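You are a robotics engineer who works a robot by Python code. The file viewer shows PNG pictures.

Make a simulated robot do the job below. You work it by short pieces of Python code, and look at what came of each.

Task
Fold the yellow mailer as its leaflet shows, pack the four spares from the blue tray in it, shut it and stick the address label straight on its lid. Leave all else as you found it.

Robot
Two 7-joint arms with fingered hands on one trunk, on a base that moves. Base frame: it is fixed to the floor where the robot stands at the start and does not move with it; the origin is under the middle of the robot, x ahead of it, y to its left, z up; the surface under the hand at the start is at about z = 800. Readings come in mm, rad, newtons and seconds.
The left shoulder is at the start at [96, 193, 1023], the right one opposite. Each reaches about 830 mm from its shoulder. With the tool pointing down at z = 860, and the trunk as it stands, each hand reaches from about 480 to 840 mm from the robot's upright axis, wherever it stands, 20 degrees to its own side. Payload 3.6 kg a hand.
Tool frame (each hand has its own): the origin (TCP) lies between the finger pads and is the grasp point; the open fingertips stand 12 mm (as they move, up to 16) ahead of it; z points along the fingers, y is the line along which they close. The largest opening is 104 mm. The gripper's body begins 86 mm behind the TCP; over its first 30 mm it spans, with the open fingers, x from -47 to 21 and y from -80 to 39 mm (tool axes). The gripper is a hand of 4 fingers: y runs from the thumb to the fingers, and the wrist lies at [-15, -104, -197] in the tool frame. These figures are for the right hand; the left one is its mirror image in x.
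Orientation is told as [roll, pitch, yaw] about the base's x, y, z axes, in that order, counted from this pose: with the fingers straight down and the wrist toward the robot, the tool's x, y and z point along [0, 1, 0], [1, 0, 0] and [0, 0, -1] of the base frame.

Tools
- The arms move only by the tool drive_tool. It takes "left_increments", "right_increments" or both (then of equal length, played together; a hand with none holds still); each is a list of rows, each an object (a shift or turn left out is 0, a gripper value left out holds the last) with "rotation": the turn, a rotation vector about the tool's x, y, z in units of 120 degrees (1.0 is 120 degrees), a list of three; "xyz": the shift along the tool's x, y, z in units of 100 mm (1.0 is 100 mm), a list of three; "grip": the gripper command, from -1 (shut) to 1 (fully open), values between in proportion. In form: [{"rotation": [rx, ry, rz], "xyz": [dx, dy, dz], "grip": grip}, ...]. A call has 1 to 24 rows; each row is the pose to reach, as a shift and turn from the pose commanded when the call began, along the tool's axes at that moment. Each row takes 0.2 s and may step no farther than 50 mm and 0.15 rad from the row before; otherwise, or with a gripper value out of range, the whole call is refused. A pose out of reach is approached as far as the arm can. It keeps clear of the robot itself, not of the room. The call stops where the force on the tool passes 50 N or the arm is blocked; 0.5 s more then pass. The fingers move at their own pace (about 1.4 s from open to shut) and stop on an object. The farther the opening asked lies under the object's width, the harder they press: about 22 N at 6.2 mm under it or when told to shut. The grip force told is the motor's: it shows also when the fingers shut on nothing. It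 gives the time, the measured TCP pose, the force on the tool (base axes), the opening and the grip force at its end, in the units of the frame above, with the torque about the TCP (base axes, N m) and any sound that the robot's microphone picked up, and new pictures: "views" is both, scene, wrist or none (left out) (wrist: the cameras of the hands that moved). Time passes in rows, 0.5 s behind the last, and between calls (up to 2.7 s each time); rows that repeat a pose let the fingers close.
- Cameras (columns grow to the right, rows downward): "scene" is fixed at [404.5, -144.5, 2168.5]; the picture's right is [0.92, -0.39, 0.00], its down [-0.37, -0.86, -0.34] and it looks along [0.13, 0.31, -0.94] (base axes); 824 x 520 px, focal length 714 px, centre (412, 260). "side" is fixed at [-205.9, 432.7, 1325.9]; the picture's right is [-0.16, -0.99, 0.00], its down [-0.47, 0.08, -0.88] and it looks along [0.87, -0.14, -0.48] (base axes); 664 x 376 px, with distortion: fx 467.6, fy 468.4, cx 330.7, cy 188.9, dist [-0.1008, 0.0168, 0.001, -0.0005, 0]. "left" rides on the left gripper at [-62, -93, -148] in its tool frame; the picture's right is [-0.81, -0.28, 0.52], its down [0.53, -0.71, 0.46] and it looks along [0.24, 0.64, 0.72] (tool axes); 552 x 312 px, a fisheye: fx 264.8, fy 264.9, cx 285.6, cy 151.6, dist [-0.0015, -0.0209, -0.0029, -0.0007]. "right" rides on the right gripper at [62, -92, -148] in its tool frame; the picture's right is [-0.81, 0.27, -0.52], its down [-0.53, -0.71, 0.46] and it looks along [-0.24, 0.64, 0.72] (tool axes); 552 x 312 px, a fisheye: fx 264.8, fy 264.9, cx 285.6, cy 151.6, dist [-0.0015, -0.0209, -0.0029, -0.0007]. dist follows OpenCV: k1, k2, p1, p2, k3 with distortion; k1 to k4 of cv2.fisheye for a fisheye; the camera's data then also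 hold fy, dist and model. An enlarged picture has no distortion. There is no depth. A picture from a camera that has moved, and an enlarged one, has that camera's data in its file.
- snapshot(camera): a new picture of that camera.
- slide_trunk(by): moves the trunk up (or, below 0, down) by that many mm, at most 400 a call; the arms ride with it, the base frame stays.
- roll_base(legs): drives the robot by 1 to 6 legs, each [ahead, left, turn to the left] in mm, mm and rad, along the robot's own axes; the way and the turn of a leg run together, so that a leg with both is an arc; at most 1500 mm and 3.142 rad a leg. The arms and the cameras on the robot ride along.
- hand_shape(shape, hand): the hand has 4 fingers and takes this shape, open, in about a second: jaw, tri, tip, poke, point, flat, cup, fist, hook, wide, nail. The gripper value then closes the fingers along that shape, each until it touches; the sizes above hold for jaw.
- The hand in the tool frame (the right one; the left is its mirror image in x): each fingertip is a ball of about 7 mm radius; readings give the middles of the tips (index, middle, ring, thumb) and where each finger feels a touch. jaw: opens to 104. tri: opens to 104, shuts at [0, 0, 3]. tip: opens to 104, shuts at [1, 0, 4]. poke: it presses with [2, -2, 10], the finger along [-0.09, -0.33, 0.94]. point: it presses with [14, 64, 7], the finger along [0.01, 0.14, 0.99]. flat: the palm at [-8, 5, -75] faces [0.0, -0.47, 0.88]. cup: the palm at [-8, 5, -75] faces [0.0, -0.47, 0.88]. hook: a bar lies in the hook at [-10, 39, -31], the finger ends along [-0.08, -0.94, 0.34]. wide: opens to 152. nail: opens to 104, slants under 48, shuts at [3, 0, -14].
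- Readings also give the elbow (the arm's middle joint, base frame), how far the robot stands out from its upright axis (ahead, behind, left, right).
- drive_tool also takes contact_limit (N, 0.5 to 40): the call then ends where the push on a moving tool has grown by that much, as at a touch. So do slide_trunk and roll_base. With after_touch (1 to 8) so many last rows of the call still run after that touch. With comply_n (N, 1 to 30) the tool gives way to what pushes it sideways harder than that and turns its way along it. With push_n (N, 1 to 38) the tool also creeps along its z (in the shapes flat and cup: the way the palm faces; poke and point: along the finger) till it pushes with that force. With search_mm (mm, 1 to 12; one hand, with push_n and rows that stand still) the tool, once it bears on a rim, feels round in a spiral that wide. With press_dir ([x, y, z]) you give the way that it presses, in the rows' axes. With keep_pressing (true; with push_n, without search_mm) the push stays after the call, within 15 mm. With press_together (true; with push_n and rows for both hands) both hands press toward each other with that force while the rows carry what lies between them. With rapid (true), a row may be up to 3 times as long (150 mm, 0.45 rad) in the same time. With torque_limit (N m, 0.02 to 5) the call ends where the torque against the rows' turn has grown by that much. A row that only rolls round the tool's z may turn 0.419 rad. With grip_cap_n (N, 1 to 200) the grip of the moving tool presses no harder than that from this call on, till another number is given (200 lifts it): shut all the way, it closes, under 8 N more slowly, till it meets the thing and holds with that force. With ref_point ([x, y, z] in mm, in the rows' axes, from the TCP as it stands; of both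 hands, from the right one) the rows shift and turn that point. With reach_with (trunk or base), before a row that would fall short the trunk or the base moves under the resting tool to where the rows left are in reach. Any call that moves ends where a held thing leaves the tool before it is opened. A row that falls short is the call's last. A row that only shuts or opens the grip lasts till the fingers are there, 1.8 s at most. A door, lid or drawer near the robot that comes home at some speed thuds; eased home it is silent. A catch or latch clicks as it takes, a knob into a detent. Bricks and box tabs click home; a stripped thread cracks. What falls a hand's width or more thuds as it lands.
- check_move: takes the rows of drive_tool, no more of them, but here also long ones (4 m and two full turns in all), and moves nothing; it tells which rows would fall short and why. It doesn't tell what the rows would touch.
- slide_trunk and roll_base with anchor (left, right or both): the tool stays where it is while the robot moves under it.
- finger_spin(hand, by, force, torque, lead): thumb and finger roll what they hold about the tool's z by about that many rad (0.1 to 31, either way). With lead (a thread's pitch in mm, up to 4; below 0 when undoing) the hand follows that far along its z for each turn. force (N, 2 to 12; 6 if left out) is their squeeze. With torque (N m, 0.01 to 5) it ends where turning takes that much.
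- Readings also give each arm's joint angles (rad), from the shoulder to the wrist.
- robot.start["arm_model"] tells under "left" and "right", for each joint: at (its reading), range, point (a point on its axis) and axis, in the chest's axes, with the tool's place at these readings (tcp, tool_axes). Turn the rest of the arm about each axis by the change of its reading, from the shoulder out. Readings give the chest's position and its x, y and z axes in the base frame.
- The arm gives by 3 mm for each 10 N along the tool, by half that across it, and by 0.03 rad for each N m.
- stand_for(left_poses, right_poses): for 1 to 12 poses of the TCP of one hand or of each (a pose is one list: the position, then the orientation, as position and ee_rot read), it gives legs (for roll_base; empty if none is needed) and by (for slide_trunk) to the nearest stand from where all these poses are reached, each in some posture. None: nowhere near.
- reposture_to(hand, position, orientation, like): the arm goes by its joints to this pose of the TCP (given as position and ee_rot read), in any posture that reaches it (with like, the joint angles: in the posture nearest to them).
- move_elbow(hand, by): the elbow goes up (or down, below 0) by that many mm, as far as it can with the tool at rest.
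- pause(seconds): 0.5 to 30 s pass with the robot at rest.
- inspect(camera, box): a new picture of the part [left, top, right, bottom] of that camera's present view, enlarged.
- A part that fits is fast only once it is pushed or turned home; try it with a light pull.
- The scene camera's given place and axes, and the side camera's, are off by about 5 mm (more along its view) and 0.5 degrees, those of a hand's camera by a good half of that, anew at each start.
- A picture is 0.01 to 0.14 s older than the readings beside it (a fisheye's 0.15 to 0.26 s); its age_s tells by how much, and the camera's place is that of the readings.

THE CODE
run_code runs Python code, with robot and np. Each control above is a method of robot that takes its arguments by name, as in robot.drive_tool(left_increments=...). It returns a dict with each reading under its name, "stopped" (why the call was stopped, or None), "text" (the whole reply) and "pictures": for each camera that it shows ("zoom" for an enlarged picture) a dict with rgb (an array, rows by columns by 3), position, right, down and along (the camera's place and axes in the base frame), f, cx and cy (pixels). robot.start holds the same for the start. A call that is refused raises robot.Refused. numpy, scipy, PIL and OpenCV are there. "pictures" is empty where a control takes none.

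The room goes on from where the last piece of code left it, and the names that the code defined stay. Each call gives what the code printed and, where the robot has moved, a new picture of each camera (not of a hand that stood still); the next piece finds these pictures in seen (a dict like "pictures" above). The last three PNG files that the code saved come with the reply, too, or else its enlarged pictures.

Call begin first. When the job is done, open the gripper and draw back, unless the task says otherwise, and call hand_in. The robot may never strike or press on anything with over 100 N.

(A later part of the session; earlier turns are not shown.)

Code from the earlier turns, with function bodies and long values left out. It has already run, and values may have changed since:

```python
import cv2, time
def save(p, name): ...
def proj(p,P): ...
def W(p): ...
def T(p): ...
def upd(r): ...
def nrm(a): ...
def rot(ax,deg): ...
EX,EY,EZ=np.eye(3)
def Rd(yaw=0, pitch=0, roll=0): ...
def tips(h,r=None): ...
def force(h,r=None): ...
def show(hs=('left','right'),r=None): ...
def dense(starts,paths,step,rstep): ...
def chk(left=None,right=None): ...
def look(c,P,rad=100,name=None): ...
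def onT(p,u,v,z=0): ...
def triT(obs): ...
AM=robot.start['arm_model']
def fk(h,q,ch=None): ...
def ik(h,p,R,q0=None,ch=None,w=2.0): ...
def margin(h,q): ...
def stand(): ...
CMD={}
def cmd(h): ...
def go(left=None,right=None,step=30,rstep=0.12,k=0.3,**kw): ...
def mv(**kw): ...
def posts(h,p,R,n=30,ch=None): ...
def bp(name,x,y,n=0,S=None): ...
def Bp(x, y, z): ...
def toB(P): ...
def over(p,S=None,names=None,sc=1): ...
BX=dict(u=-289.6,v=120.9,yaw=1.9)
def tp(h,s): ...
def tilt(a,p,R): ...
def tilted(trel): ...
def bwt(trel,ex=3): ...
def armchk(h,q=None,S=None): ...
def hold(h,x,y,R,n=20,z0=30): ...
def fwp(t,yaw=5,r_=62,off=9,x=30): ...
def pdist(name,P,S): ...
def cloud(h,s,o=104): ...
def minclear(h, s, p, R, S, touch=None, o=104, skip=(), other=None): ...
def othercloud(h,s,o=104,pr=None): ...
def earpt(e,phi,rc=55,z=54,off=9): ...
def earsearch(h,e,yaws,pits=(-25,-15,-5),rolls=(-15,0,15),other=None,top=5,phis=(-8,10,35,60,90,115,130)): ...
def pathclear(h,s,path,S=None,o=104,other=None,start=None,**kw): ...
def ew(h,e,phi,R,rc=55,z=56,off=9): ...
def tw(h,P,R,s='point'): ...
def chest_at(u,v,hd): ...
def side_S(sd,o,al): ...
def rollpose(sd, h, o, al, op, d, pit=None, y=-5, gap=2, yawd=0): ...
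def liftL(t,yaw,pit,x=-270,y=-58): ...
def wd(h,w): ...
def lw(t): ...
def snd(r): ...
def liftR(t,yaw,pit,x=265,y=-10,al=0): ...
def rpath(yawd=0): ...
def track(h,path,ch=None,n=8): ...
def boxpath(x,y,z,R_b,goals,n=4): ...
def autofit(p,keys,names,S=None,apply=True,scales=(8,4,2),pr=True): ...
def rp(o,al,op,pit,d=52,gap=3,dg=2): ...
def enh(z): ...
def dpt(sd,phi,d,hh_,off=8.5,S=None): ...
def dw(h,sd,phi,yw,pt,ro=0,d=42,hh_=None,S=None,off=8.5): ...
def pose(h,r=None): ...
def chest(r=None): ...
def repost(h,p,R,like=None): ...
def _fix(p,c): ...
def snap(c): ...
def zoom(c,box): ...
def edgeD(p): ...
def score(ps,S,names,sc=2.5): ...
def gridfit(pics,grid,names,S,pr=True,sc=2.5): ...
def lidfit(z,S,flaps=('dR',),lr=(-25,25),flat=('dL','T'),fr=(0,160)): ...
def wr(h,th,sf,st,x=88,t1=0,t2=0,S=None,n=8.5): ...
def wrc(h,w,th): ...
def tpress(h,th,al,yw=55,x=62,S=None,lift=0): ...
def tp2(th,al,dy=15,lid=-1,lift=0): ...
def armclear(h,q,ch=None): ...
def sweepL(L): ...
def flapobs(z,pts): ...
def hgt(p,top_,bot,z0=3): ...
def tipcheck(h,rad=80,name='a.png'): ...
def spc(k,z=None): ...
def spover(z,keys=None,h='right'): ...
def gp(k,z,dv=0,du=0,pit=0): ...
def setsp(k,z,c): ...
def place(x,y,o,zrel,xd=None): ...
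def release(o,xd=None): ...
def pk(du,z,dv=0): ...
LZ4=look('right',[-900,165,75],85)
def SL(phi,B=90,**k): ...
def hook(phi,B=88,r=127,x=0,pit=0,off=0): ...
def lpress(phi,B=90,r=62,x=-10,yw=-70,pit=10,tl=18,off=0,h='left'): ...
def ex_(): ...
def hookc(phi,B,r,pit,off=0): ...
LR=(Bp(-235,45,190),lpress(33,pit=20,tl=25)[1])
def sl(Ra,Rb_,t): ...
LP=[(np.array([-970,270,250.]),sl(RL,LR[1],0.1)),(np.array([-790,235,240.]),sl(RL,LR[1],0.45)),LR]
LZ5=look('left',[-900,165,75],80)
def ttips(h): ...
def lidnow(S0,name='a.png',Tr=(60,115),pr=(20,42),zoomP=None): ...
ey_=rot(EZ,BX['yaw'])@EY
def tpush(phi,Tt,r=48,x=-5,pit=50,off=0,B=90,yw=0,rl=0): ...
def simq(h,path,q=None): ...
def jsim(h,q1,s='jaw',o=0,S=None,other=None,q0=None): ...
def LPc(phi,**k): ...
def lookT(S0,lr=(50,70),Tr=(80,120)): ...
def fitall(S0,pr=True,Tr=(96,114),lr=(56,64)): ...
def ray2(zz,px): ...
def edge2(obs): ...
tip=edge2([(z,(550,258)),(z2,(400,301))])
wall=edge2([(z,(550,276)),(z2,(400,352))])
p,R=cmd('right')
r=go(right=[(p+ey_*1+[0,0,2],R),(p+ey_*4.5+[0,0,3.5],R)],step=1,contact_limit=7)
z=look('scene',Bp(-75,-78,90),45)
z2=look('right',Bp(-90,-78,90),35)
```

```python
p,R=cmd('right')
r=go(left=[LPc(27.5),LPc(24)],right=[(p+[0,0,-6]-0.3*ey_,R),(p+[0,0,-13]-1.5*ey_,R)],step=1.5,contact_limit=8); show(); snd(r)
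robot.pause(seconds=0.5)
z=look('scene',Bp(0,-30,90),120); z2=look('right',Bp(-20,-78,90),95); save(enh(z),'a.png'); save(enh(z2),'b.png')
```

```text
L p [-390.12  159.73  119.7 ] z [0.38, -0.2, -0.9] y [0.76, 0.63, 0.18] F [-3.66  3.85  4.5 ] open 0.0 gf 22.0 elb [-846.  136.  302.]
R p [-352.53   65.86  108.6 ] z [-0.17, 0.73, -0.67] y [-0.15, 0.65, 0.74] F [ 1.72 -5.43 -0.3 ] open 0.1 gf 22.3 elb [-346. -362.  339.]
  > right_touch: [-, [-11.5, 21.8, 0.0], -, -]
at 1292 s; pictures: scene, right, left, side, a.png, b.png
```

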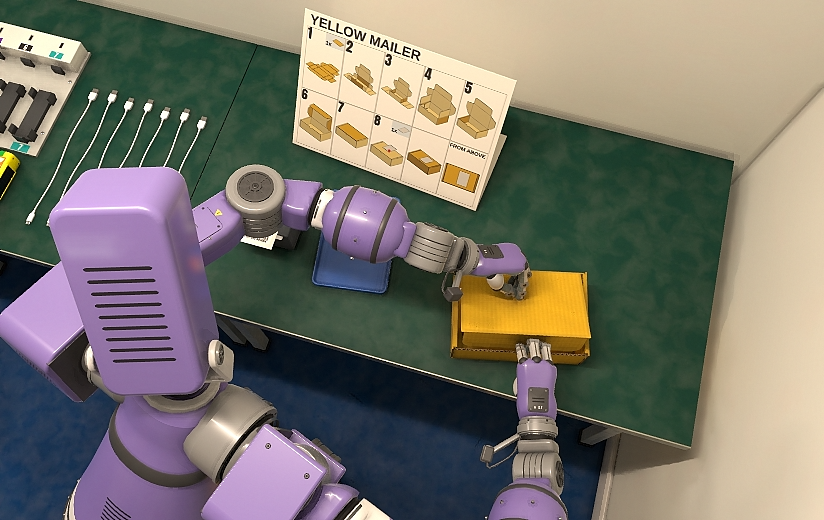

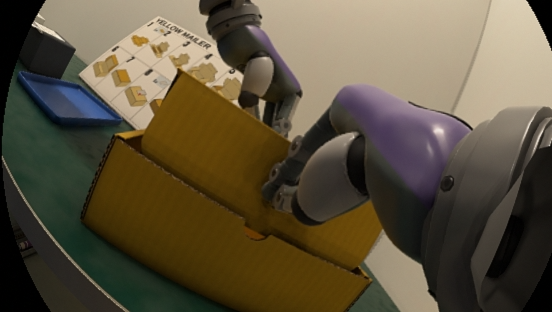

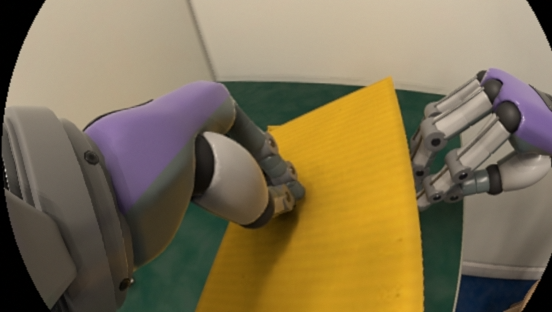

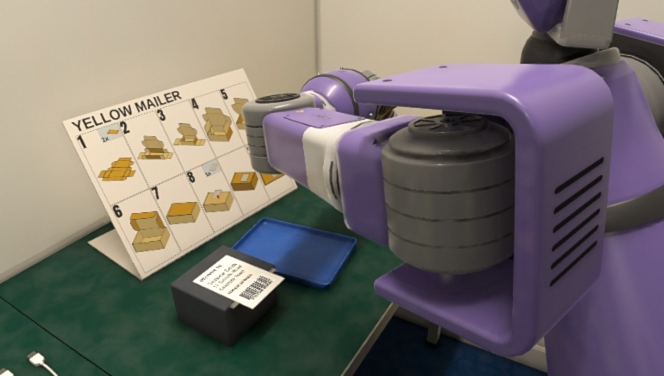

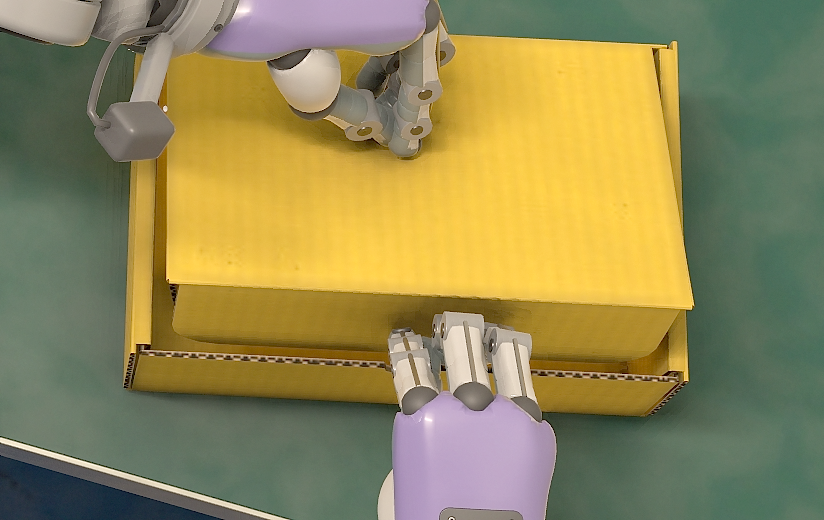

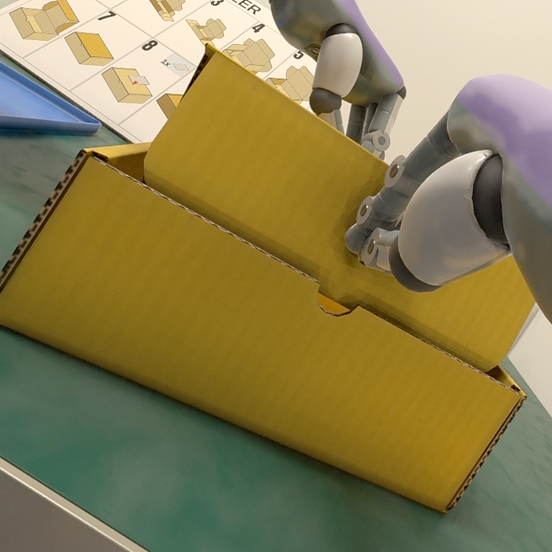

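```python
p,R=cmd('right'); pl,Rl=cmd('left')
r=go(left=[(pl+[0,0,-2]+0.5*ey_,Rl),(pl+[0,0,-3]+1.5*ey_,Rl),(pl+[0,0,-3]+1.5*ey_,Rl)],right=[(p+[0,0,-3]-4*ey_,R),(p+[0,0,-3]-10*ey_,R),(p+[0,0,2]-25*ey_,R)],step=2,contact_limit=10); show(); snd(r)
robot.pause(seconds=0.5)
zs=look('scene',Bp(0,-10,90),140); z2=look('right',Bp(-20,-78,90),95); save(enh(zs),'a.png'); save(enh(z2),'b.png')
print([toB(q).round(1) for q in tips('left')])
```

```text
L p [-389.54  157.75  115.6 ] z [0.38, -0.21, -0.9] y [0.76, 0.62, 0.18] F [ 0.27 -0.17  4.7 ] open 0.0 gf 21.5 elb [-845.  132.  300.]
R p [-346.47   42.29  109.3 ] z [-0.17, 0.72, -0.67] y [-0.15, 0.65, 0.74] F [ 1.3  -0.49 -0.5 ] open 0.1 gf 21.8 elb [-352. -381.  344.]
[array([ -7.6,  15.5, 115.5]), array([-15.9,  29.4, 110. ]), array([-20.2,  46.1, 105.5]), array([-14. ,  22.2, 116. ])]
at 1295 s; pictures: scene, right, left, side, a.png, b.png
```

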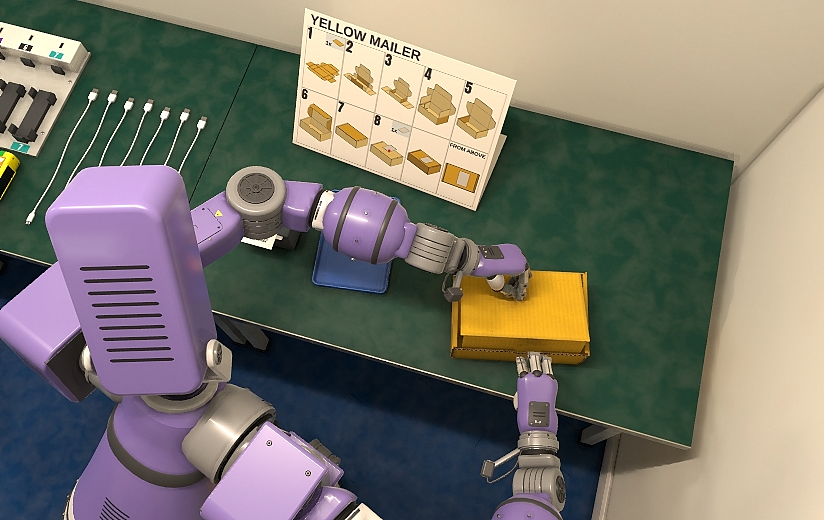

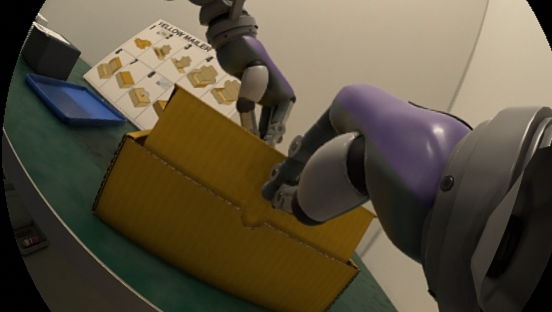

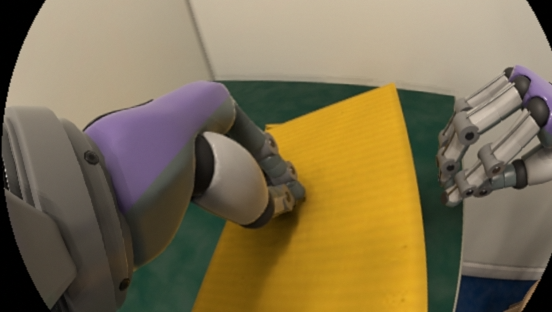

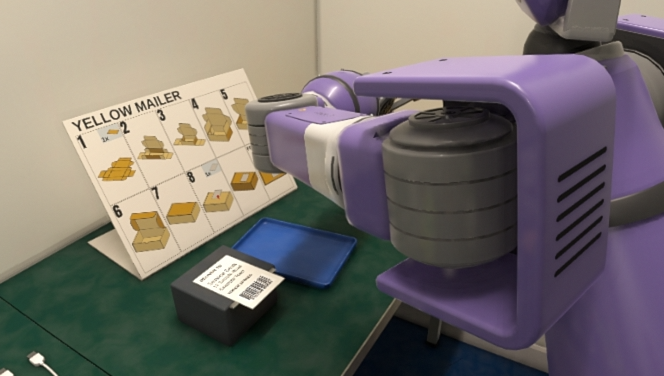

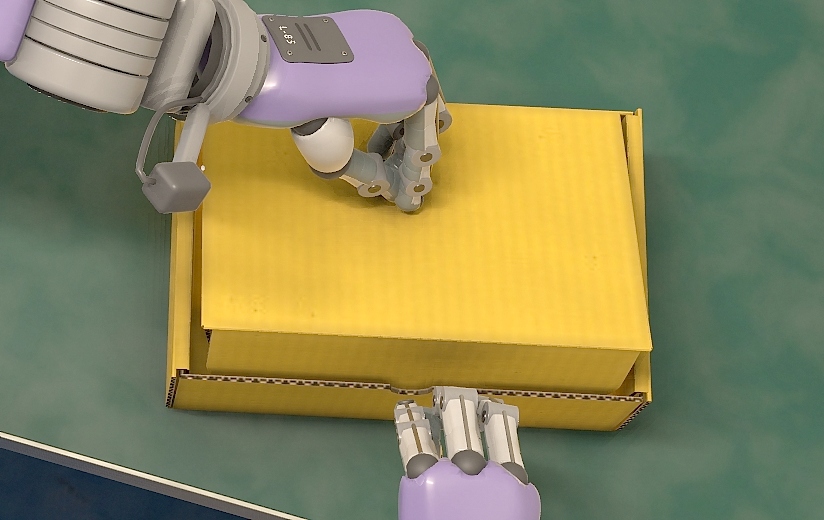

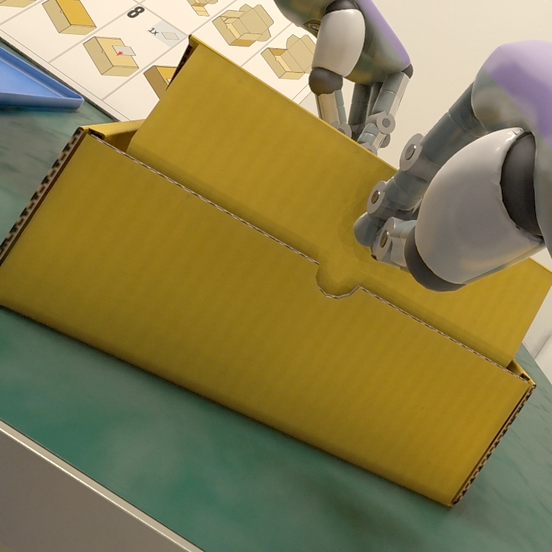

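```python
BX.update(u=BX['u']+4*ey_[0],v=BX['v']+4*ey_[1])
H=bp('lid',0,158,0,SL(20)); pl,Rl=cmd('left'); print(toB(H))
def Lrot(a): Q=rot(ex_(),a); return (H+Q@(pl-H),Q@Rl)
print(toB(Lrot(20)[0]),chk(left=[Lrot(10),Lrot(22)]))
p,R=cmd('right'); mv(right=(p-25*ey_+[0,0,15],R))
r=go(left=[Lrot(a) for a in (5,10,15)],step=2,rstep=0.03,contact_limit=10); show(); snd(r)
robot.pause(seconds=0.5)
zs=look('scene',Bp(0,-10,90),140); z2=look('right',Bp(-20,-78,70),105); save(over(zs,SL(5,T=95),['F','lid','oL','oR']),'a.png'); save(enh(z2),'b.png')
```

```text
[-0. 79. 81.]
[-14.66   9.26  91.39] every row is in reach
left fingertips at the last pose, as now bent (base frame): [[727.0, 124.0, 885.0], [725.0, 141.0, 885.0], [730.0, 159.0, 887.0], [724.0, 132.0, 888.0]]
L p [-387.24  150.98   97.6 ] z [0.32, 0.03, -0.95] y [0.78, 0.56, 0.28] F [ 1.53 -0.3   3.5 ] open 0.0 gf 21.9 elb [-831.  120.  287.]
R p [-342.23   16.84  123.1 ] z [-0.17, 0.73, -0.67] y [-0.15, 0.65, 0.75] F [-0.55  0.2   0.1 ] open 0.1 gf 22.0 elb [-363. -407.  352.]
at 1299 s; pictures: scene, right, left, side, a.png, b.png
```

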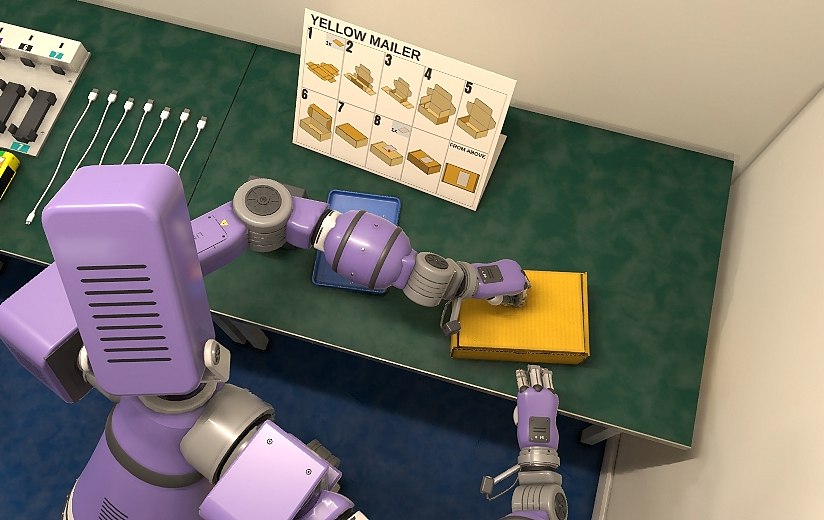

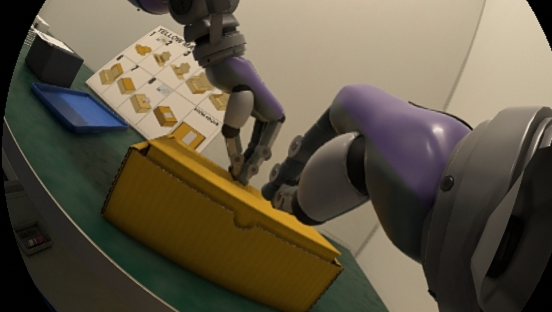

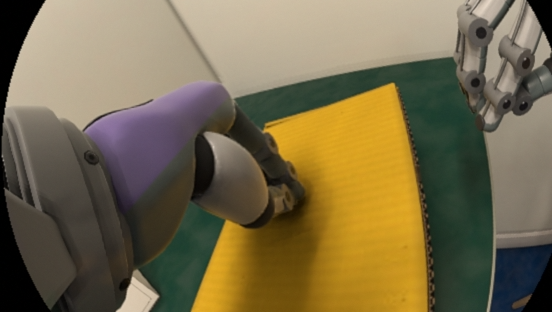

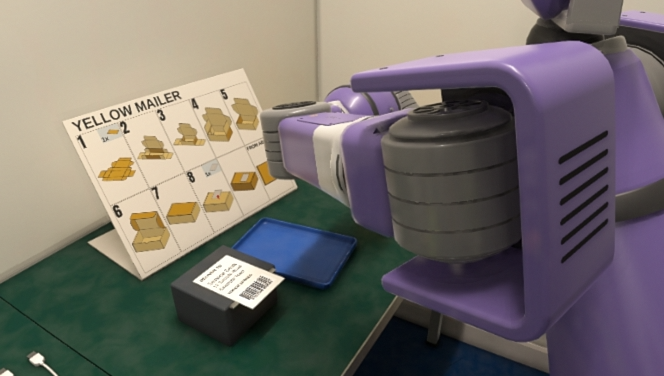

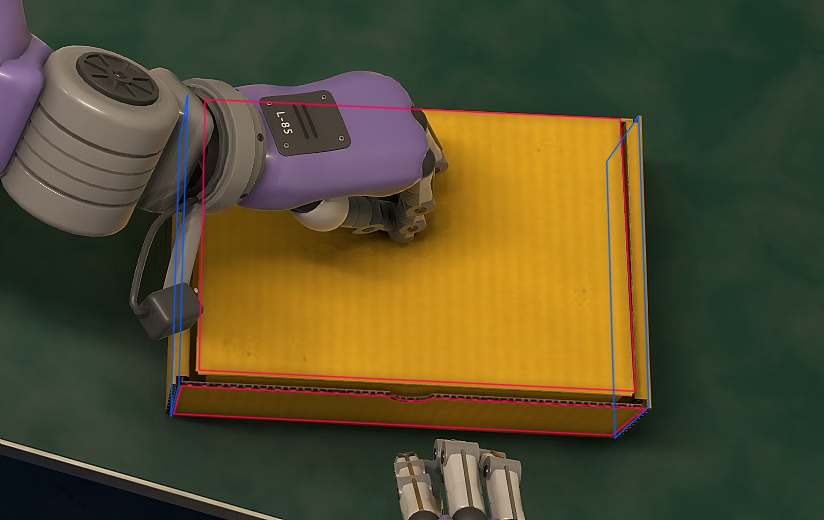

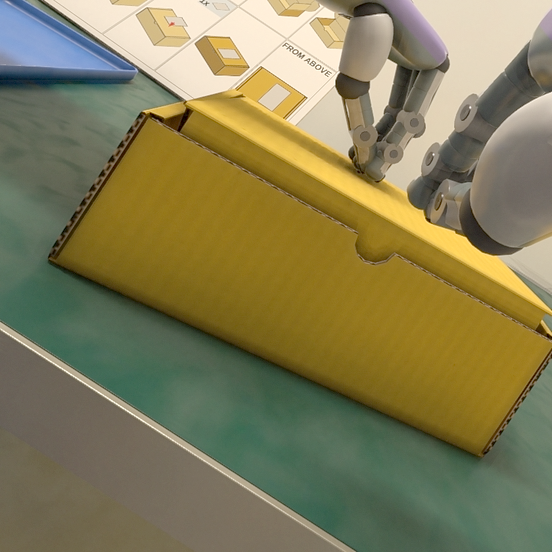

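```python
r=go(left=[Lrot(a) for a in (18,21,24)],step=1,rstep=0.02,contact_limit=7); show(); snd(r)
robot.pause(seconds=0.5); print([toB(q).round(1) for q in tips('left')])
z2=look('right',Bp(-20,-78,70),105); save(enh(z2),'b.png')
```

```text
L p [-387.2   149.34   89.2 ] z [0.29, 0.18, -0.94] y [0.79, 0.51, 0.34] F [ 0.07 -0.72  7.6 ] open 0.0 gf 21.9 elb [-823.  110.  274.]
R p [-341.65   16.28  123.9 ] z [-0.17, 0.72, -0.67] y [-0.15, 0.65, 0.74] F [-0.65 -0.15  0.1 ] open 0.1 gf 22.0 elb [-363. -407.  352.]
[array([-7.3,  3.3, 86.9]), array([-15.9,  18.8,  87.5]), array([-19.7,  35.3,  90.2]), array([-13.7,   9.2,  90. ])]
at 1303 s; pictures: scene, left, side, b.png
```

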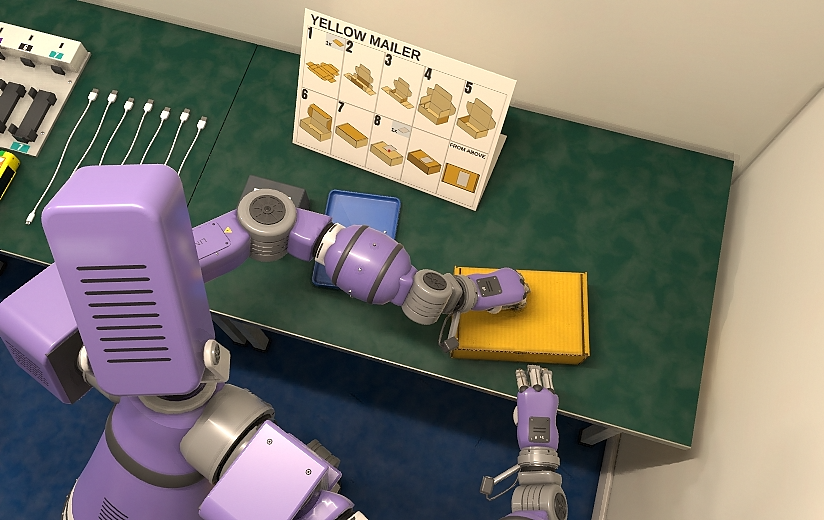

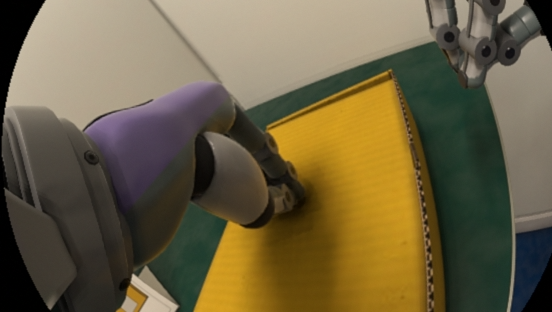

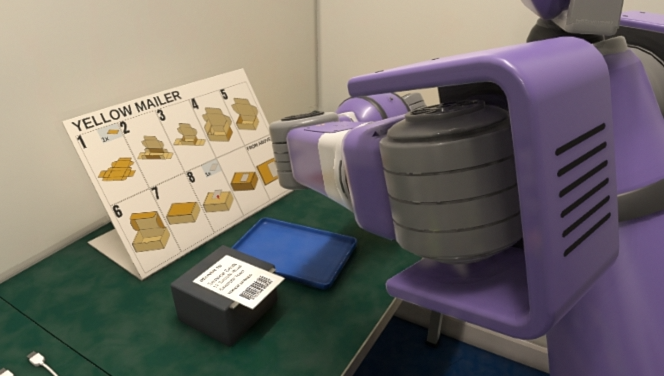

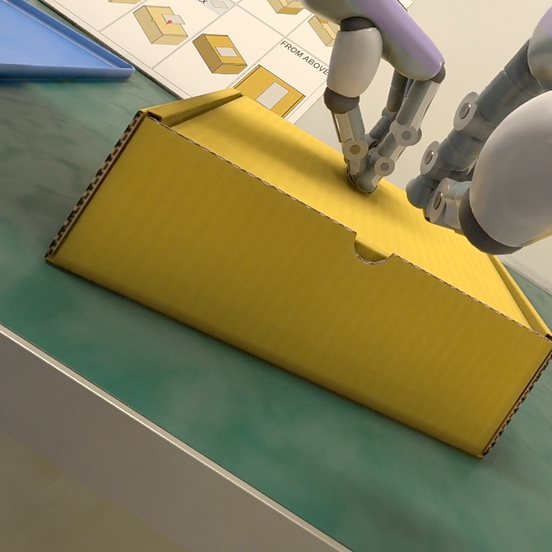

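```python
r=upd(robot.pause(seconds=4)); show('left')
pl2,Rl2=cmd('left')
for dz in (3,6,10,25):
    r=go(left=(pl2+[0,0,dz],Rl2),step=1.5); r=upd(robot.pause(seconds=0.5)); print(dz,force('left'),toB(tips('left')[0]).round(1)); snd(r)
r=upd(robot.pause(seconds=3))
z2=look('right',Bp(-20,-78,70),105); save(enh(z2),'b.png')
zs=look('scene',Bp(0,-10,90),140); save(enh(zs),'a.png')
```

```text
L p [-387.12  149.4    89.2 ] z [0.29, 0.18, -0.94] y [0.79, 0.51, 0.34] F [ 0.6  -0.42  6.8 ] open 0.0 gf 21.6 elb [-823.  110.  274.]
3 [ 0.96 -0.38  3.1 ] [-7.5  3.3 87.2]
6 [-0.67 -0.29  0.4 ] [-7.6  4.4 88.7]
10 [0.23 0.19 0.2 ] [-7.8  4.  95. ]
25 [ 0.73  0.21 -0.3 ] [ -7.1   3.  108.3]
at 1317 s; pictures: scene, left, side, b.png, a.png
```

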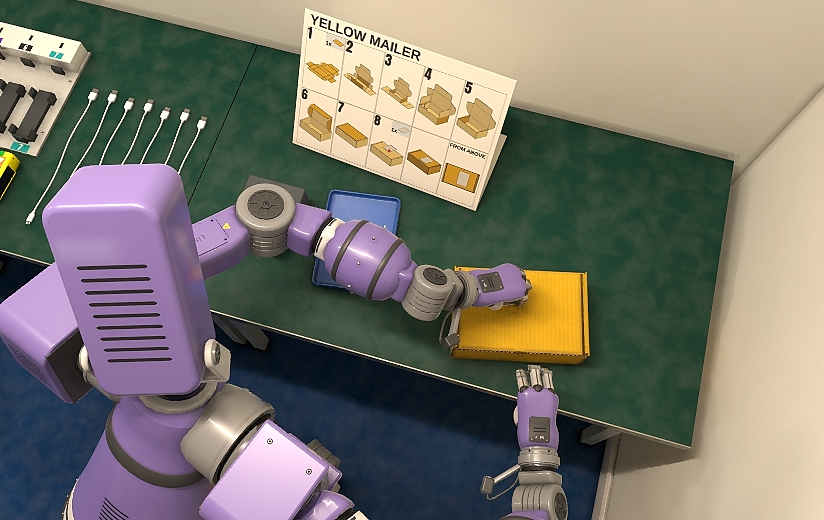

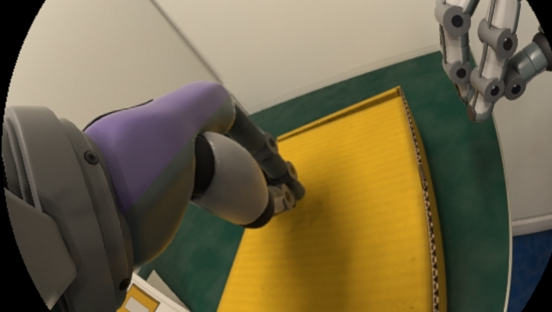

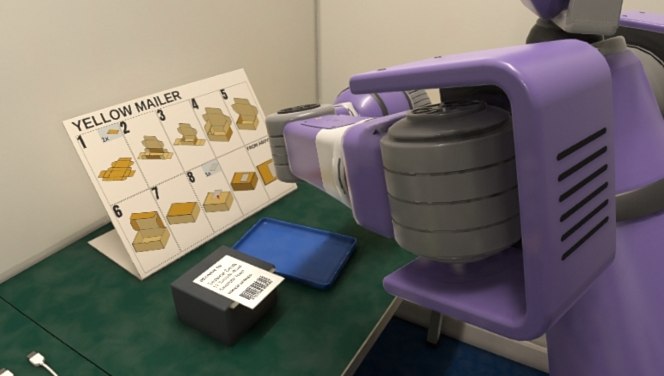

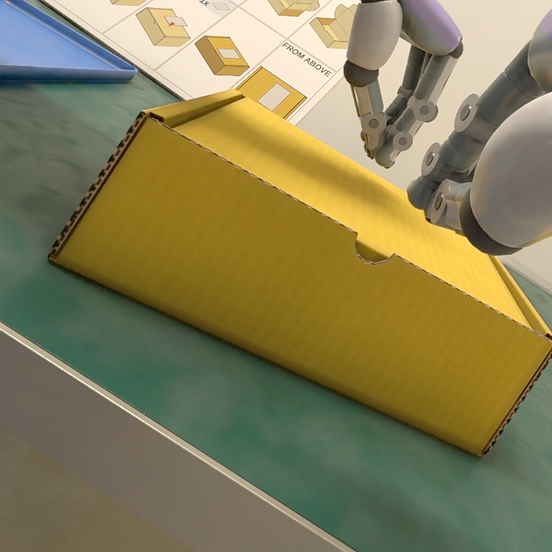

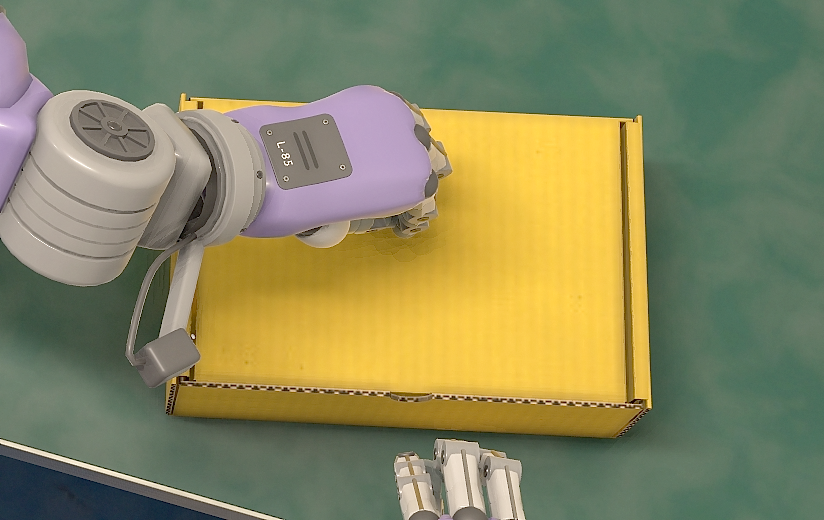

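```python
BX.update(B=90,lid=91.8,T=89)
p,R=cmd('left'); mv(left=[(p+[0,0,50],R),(LR[0]+[0,0,0],LR[1])],step=25)
mv(left=[LP[1]],step=25); show('left'); armchk('left')
ZS=look('scene',[-900,165,75],90); ZD=look('side',[-900,165,75],80); ZL=look('left',[-900,165,75],70)
save(ZS,'a.png'); save(ZD,'b.png'); save(ZL,'c.png')
```

```text
L p [-790.02  235.67  240.8 ] z [0.21, 0.05, -0.98] y [0.29, 0.95, 0.11] F [-0.42 -0.6  -0.1 ] open 0.0 gf 22.1 elb [-1163.   138.   356.]
  arm left [ 1.96  0.98 -1.26  2.33  0.97 -1.46  1.42] elb [-1158.   136.   360.] {}
at 1322 s; pictures: scene, left, side, a.png, b.png, c.png
```

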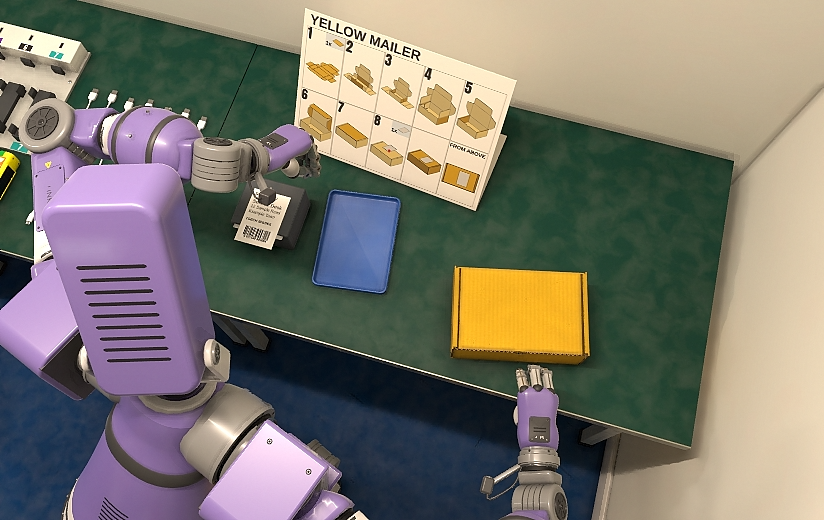

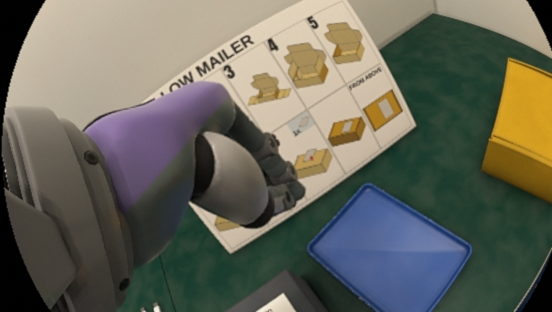

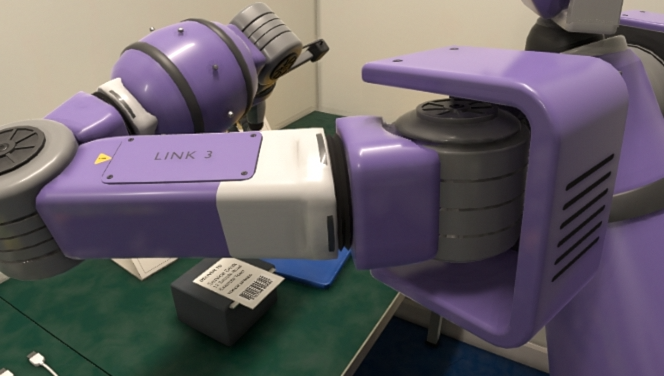

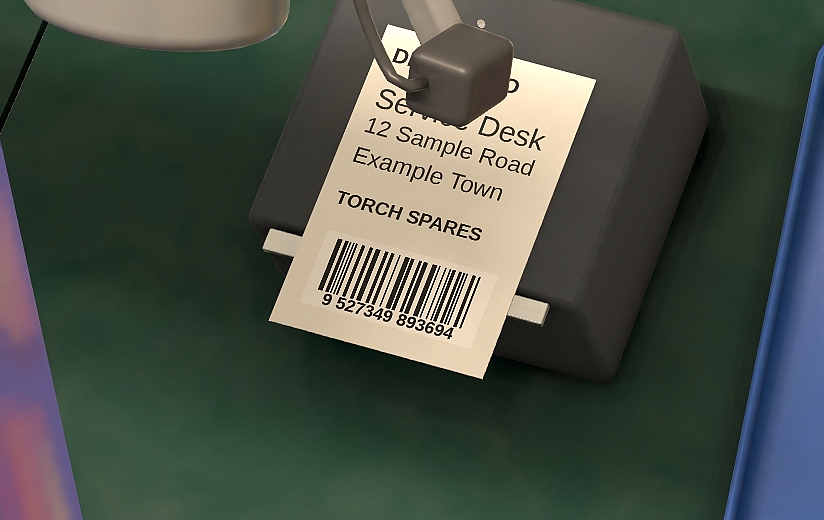

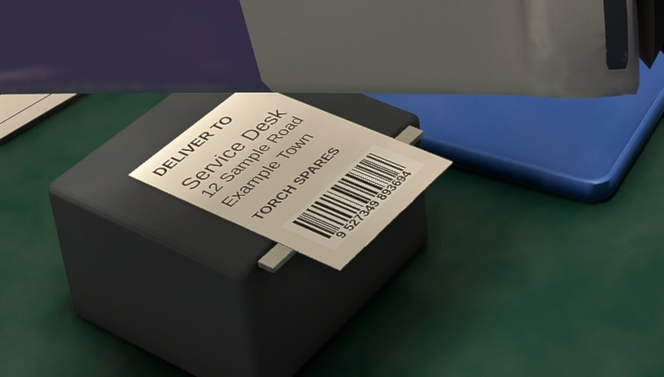

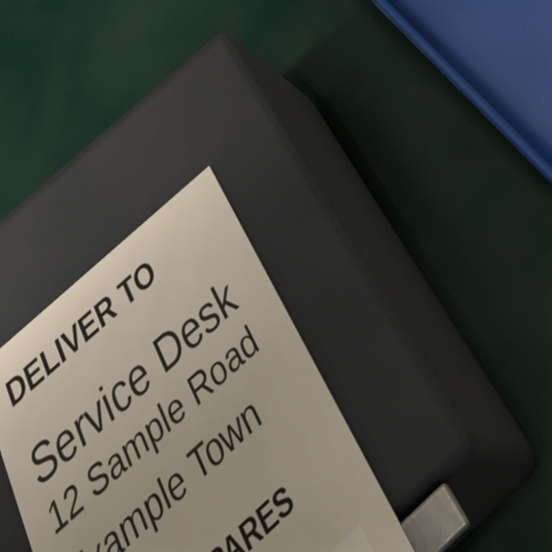

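```python
obs={'TL':[(LZ5,(46,157)),(ZS,(388,25)),(ZD,(128,174))],'TR':[(LZ5,(185,112)),(ZS,(595,79)),(ZL,(209,166))],
'BR':[(LZ5,(411,427)),(ZS,(482,379)),(ZD,(454,161)),(LZ4,(179,279))],'BL':[(LZ5,(183,459)),(ZS,(269,321)),(ZD,(341,270)),(LZ4,(114,234))],
'barR':[(LZ5,(381,325)),(ZS,(544,322)),(ZD,(423,130)),(ZL,(470,523))],'barL':[(LZ5,(115,377)),(ZS,(262,246)),(ZD,(272,267))]}
LC={}
for k,o in obs.items():
    r=triT(o); P=np.array(r[0] if isinstance(r,tuple) else r); LC[k]=P
    print(k,P.round(1),[np.round(proj(z,W(P))[0]-px,0).tolist() for z,px in o])
for a,b in [('TL','TR'),('BL','BR'),('BL','TL'),('BR','TR')]:
    d=LC[b]-LC[a]; print(a,b,d.round(1),np.linalg.norm(d).round(1))
```

```text
Traceback (most recent call last):
  File "code256", line 6, in <module>
    r=triT(o); P=np.array(r[0] if isinstance(r,tuple) else r); LC[k]=P
  File "code4", line 34, in tri
    rs=[ray(*o) for o in obs]
        ~~~^^^^
TypeError: ray() missing 1 required positional argument: 'v'
at 1322 s; pictures: none, as the robot has not moved
```

```python
LC={}
for k,o in obs.items():
    r=triT([(z,*px) for z,px in o]); P=np.array(r[0] if isinstance(r,tuple) else r); LC[k]=P
    print(k,P.round(1),[np.round(proj(z,W(P))[0]-px,0).tolist() for z,px in o])
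for a,b in [('TL','TR'),('BL','BR'),('BL','TL'),('BR','TR')]:
    d=LC[b]-LC[a]; print(a,b,d.round(1),np.linalg.norm(d).round(1))
```

```text
TL [-936.7  248.    74.2] [[-5.0, 6.0], [11.0, -3.0], [2.0, -2.0]]
TR [-859.7  242.    93.8] [[0.0, 1.0], [-1.0, -10.0], [11.0, 6.0]]
BR [-862.1  132.8   77. ] [[-9.0, 5.0], [5.0, -6.0], [-1.0, -4.0], [-1.0, 3.0]]
BL [-937.9  133.5   75.5] [[-8.0, 4.0], [7.0, -6.0], [-0.0, -4.0], [-1.0, 3.0]]
barR [-849.6  158.5   74.8] [[-12.0, 3.0], [5.0, -5.0], [-1.0, -4.0], [19.0, 9.0]]
barL [-949.6  158.1   73.1] [[-5.0, 6.0], [10.0, -2.0], [1.0, -0.0]]
TL TR [77.  -6.1 19.6] 79.7
BL BR [75.9 -0.7  1.5] 75.9
BL TL [  1.2 114.6  -1.3] 114.6
BR TR [  2.4 109.1  16.8] 110.5
at 1322 s; pictures: none, as the robot has not moved
```

```python
def Rlab(yaw,down,up=True):
    R=Rd(yaw,90-down)
    return R@rot(EZ,180) if up else R
for up in (True,False):
    dn=0 if up else 14
    pick=(np.array([-900,141,75.5]),Rlab(0,dn,up)); pre=(pick[0]-[0,60,0],pick[1])
    plc=(Bp(25,-48,125),Rlab(BX['yaw'],25,up))
    for st in [(-846,-263,-20),(-846,-380,-20),(-880,-400,-5),(-900,-360,-10),(-860,-420,0)]:
        ch=chest_at(*st)
        b=track('right',[pre,pick,(pick[0]+[0,-30,60],pick[1])],ch,n=10)
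        print(up,st,'pick marg %.2f err %.1f'%b[1:3],b[3][1],b[4][1].round(0))
    for st in [(-846,-263,-20),(-800,-300,-25)]:
        b=track('right',[(plc[0]+[0,0,50],plc[1]),plc,(plc[0]-60*ey_,plc[1])],chest_at(*st),n=10)
        print(up,st,'place marg %.2f err %.1f'%b[1:3],b[3][1],b[4][1].round(0))
print(AM['right']['range'])
```

```text
True (-846, -263, -20) pick marg 0.12 err 0.0 [ 0.27 -0.27 -1.11  1.89 -0.85 -1.23 -2.57] [-752. -274.   81.]
True (-846, -380, -20) pick marg 0.09 err 0.0 [ 1.81 -0.29 -2.    1.55  0.37 -1.38 -1.27] [-647.  -79.  286.]
True (-880, -400, -5) pick marg 0.26 err 0.0 [ 2.06 -0.04 -2.22  1.79  0.49 -1.36 -0.93] [-685.  -32.  354.]
True (-900, -360, -10) pick marg 0.31 err 0.0 [ 1.88  0.03 -2.06  1.9   0.33 -1.51 -1.11] [-654.  -20.  301.]
True (-860, -420, 0) pick marg 0.35 err 0.0 [ 2.    0.04 -2.15  1.74  0.47 -1.39 -1.01] [-672.  -36.  336.]
True (-846, -263, -20) place marg 0.52 err 0.0 [ 0.65  1.15 -0.06  1.91 -1.82  1.33 -0.24] [-350. -314.  248.]
True (-800, -300, -25) place marg 0.50 err 0.0 [-0.63  2.05  0.77  1.89 -1.52  0.65  0.05] [-280. -292.  422.]
False (-846, -263, -20) pick marg 0.45 err 0.0 [ 0.74  0.05 -1.57  1.55  1.38  1.26 -1.36] [-621. -184.   68.]
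False (-846, -380, -20) pick marg 0.28 err 0.0 [ 1.   -0.12 -1.56  1.21  1.57  1.23 -1.18] [-646. -216.  104.]
False (-880, -400, -5) pick marg 0.49 err 0.0 [ 1.1   0.19 -1.55  1.45  1.74  1.42 -1.23] [-628. -169.  116.]
False (-900, -360, -10) pick marg 0.52 err 0.0 [ 1.04  0.22 -1.58  1.55  1.68  1.39 -1.26] [-624. -169.  106.]
False (-860, -420, 0) pick marg 0.45 err 0.0 [ 1.12  0.2  -1.52  1.4   1.78  1.44 -1.22] [-627. -163.  120.]
False (-846, -263, -20) place marg 0.84 err 0.0 [ 0.4   0.55  0.41  1.55 -0.84  0.93  1.54] [-470. -320.  109.]
False (-800, -300, -25) place marg 0.74 err 0.0 [ 0.56  0.34  0.3   1.61 -1.15  0.92  1.67] [-465. -322.   82.]
[[-1.15192, 2.96706], [-0.40143, 2.56563], [-2.56563, 2.56563], [0.03491, 2.51327], [-2.86234, 2.86234], [-2.00713, 2.00713], [-3.00197, 3.00197]]
at 1322 s; pictures: none, as the robot has not moved
```

```python
p,R=cmd('right'); mv(right=(p+[0,-10,110],R))
mv(left=[(np.array([-975,265,255.]),LP[0][1])],step=25); armchk('left')
print(stand())
def legs_to(u,v,hd):
    (u0,v0),h0=stand(); d=np.array([u-u0,v-v0]); a=np.radians(h0); f=np.array([-np.sin(a),np.cos(a)]); l=np.array([-np.cos(a),-np.sin(a)])
    return [[float(d@f),float(d@l),0.],[0.,0.,float(np.radians(hd-h0))]]
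L=legs_to(-870,-410,-3); print(L)
r=upd(robot.roll_base(legs=L,anchor='left')); CMD.clear(); print(r['stopped'],stand()); show(); armchk('left'); armchk('right'); snd(r)
tipcheck('right')
```

```text
arm left [ 1.95  1.41 -1.18  2.41  0.98 -1.58  1.36] elb [-1258.    43.   371.] {}
(array([-846.16, -262.6 ]), np.float64(-19.9748706219617))
[[-146.6762259170846, -27.95038650490869, 0.0], [0.0, 0.0, 0.2962673824532893]]
None (array([-866.35, -405.4 ]), np.float64(-3.0153198860893298))
L p [-974.68  266.37  255.2 ] z [0.02, 0.15, -0.99] y [-0.07, 0.99, 0.15] F [-0.55  0.2   0.3 ] open 0.0 gf 22.4 elb [-1204.   -52.   371.]
R p [-466.19   -4.9   234.3 ] z [-0.37, 0.64, -0.67] y [-0.33, 0.58, 0.74] F [-0.46 -0.38  0.  ] open 0.1 gf 22.0 elb [-380. -456.  382.]
  arm left [ 2.04  0.63 -1.33  1.55  0.88 -1.35  1.04] elb [-1199.   -54.   369.] {}
  arm right [ 1.88  1.97 -1.72  2.01  0.28  0.56  1.11] elb [-373. -459.  380.] {}
at 1331 s; pictures: scene, right, left, side, a.png
```

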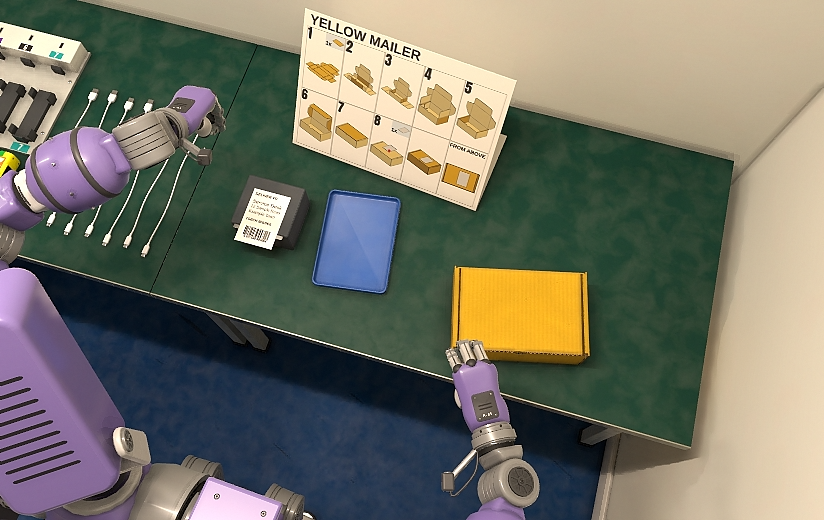

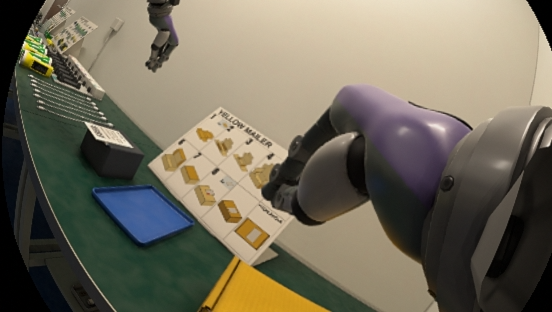

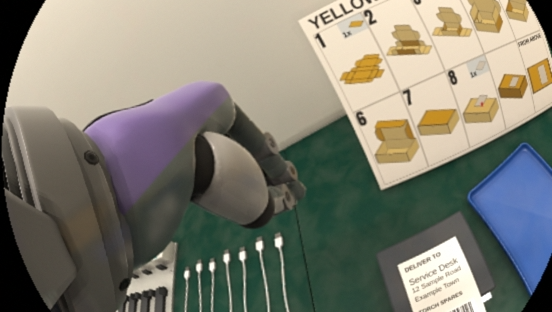

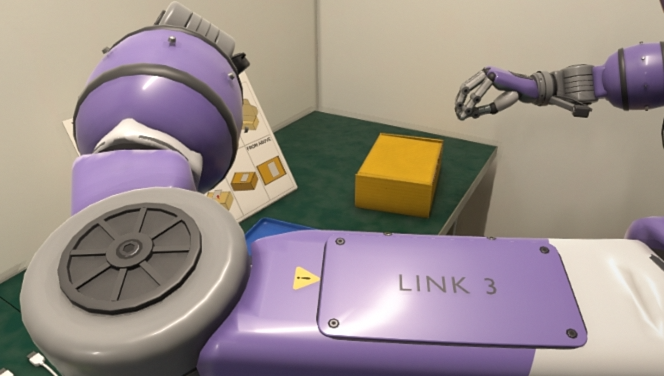

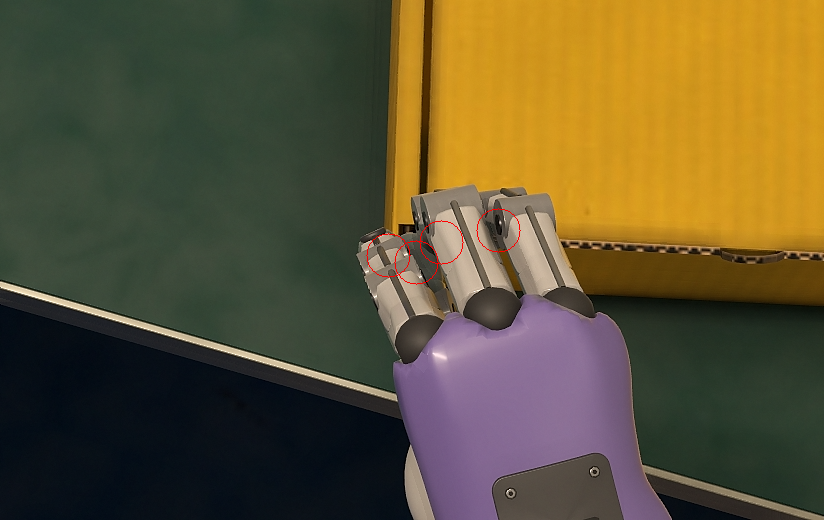

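```python
z=zoom('scene',[432,158,488,198]); save(z,'a.png'); FZ=z
z=zoom('right',[228,212,278,256]); save(z,'b.png')
```

```text
at 1331 s; pictures: a.png, b.png
```

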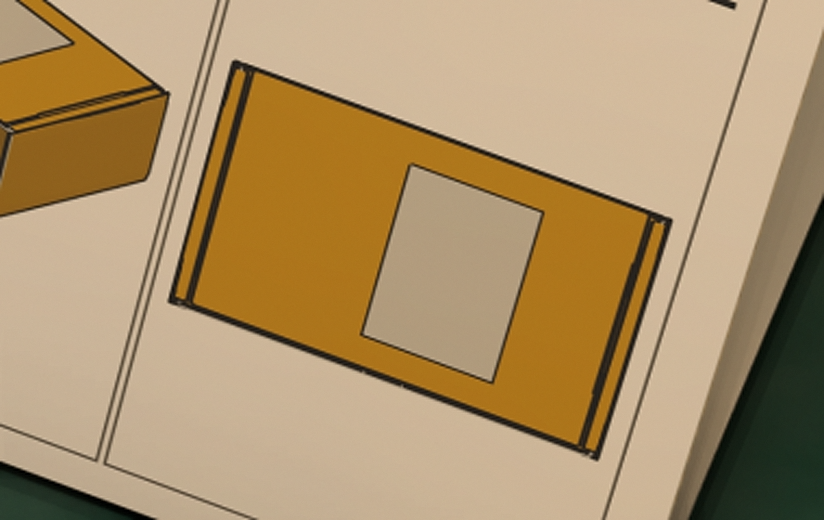

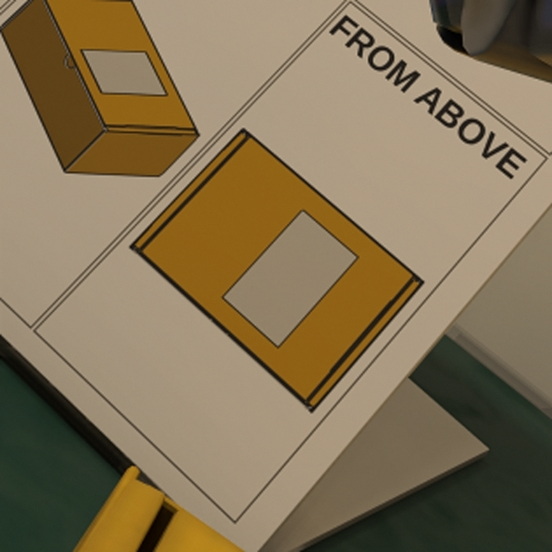

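```python
for B_,L_ in [([(235,62),(671,220),(597,459),(170,301)],[(411,164),(543,212),(492,383),(361,334)]),([(243,129),(423,281),(313,411),(130,247)],[(303,210),(358,257),(279,347),(222,297)])]:
    Hm=cv2.getPerspectiveTransform(np.float32(B_),np.float32([(-125,80.5),(125,80.5),(125,-80.5),(-125,-80.5)]))
    q=cv2.perspectiveTransform(np.float32([L_]),Hm)[0]; print(q.round(1).tolist(),q.mean(0))
zs=look('scene',Bp(0,0,82),120); save(zs,'a.png'); BZ2=zs
```

```text
[[-17.600000381469727, 57.599998474121094], [58.20000076293945, 57.5], [58.29999923706055, -57.599998474121094], [-18.200000762939453, -57.20000076293945]] [20.17  0.08]
[[-17.5, 57.20000076293945], [58.400001525878906, 57.099998474121094], [58.20000076293945, -57.5], [-18.899999618530273, -57.900001525878906]] [20.06 -0.28]
at 1331 s; pictures: a.png
```

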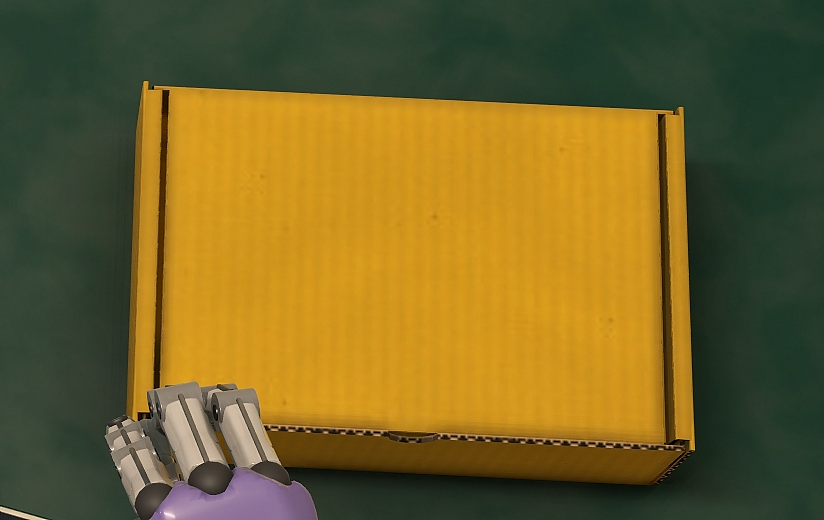

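```python
C=np.array([onT(BZ2,*q,82) for q in [(145,83),(683,109),(693,449),(128,419)]]); print(C.round(1),C.mean(0))
a=(C[1]-C[0]+C[2]-C[3])/2; b=(C[0]-C[3]+C[1]-C[2])/2; print(np.linalg.norm(a),np.linalg.norm(b),np.degrees(np.arctan2(a[1],a[0])),np.degrees(np.arctan2(-b[0],b[1])),BX['u'],BX['v'],BX['yaw'])
RU=Rlab(0,0); pick=(np.array([-900,141,75.5]),RU)
TG=(np.array([-640,40,260.]),Rlab(5,10))
qs=posts('right',*TG)
plc=(Bp(20,-48,125),Rlab(BX['yaw'],25))
for q in qs[:7]:
    print('==',q); 
    P_=[(np.array([-780,50,180.]),RU),(np.array([-900,70,90.]),RU),pick,(np.array([-900,80,130.]),RU),(np.array([-700,60,180.]),Rlab(5,10)),(plc[0]+[0,0,50],plc[1])]
    qq=q; ms=[]
    D=dense({'right':TG},{'right':P_},50,0.2)['right']; rg=np.array(AM['right']['range']); mid=rg.mean(1); es=[]
    for w in D:
        m=margin('right',qq); q0=qq+0.3*np.sign(mid-qq)*np.clip(0.5-m,0,1); qq,e=ik('right',np.array(w[0]),w[1],q0,None,w=1.0); ms.append(margin('right',qq).min()); es.append(e)
        if np.linalg.norm(w[0]-pick[0])<1: print('  pick',qq,fk('right',qq)[2][3].round(0))
    print('  min marg %.2f err %.1f'%(min(ms),max(es)),qq)
```

```text
[[-511.9  193.9   82. ]
 [-268.3  250.6   82. ]
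 [-232.5   94.1   82. ]
 [-478.3   37.6   82. ]] [-372.76  144.04   82.  ]
251.18085940519194 160.2284696203911 13.01743162218599 12.490233841798227 -371.51340348044266 144.49431561149262 13.2
at 1331 s; pictures: none, as the robot has not moved
```

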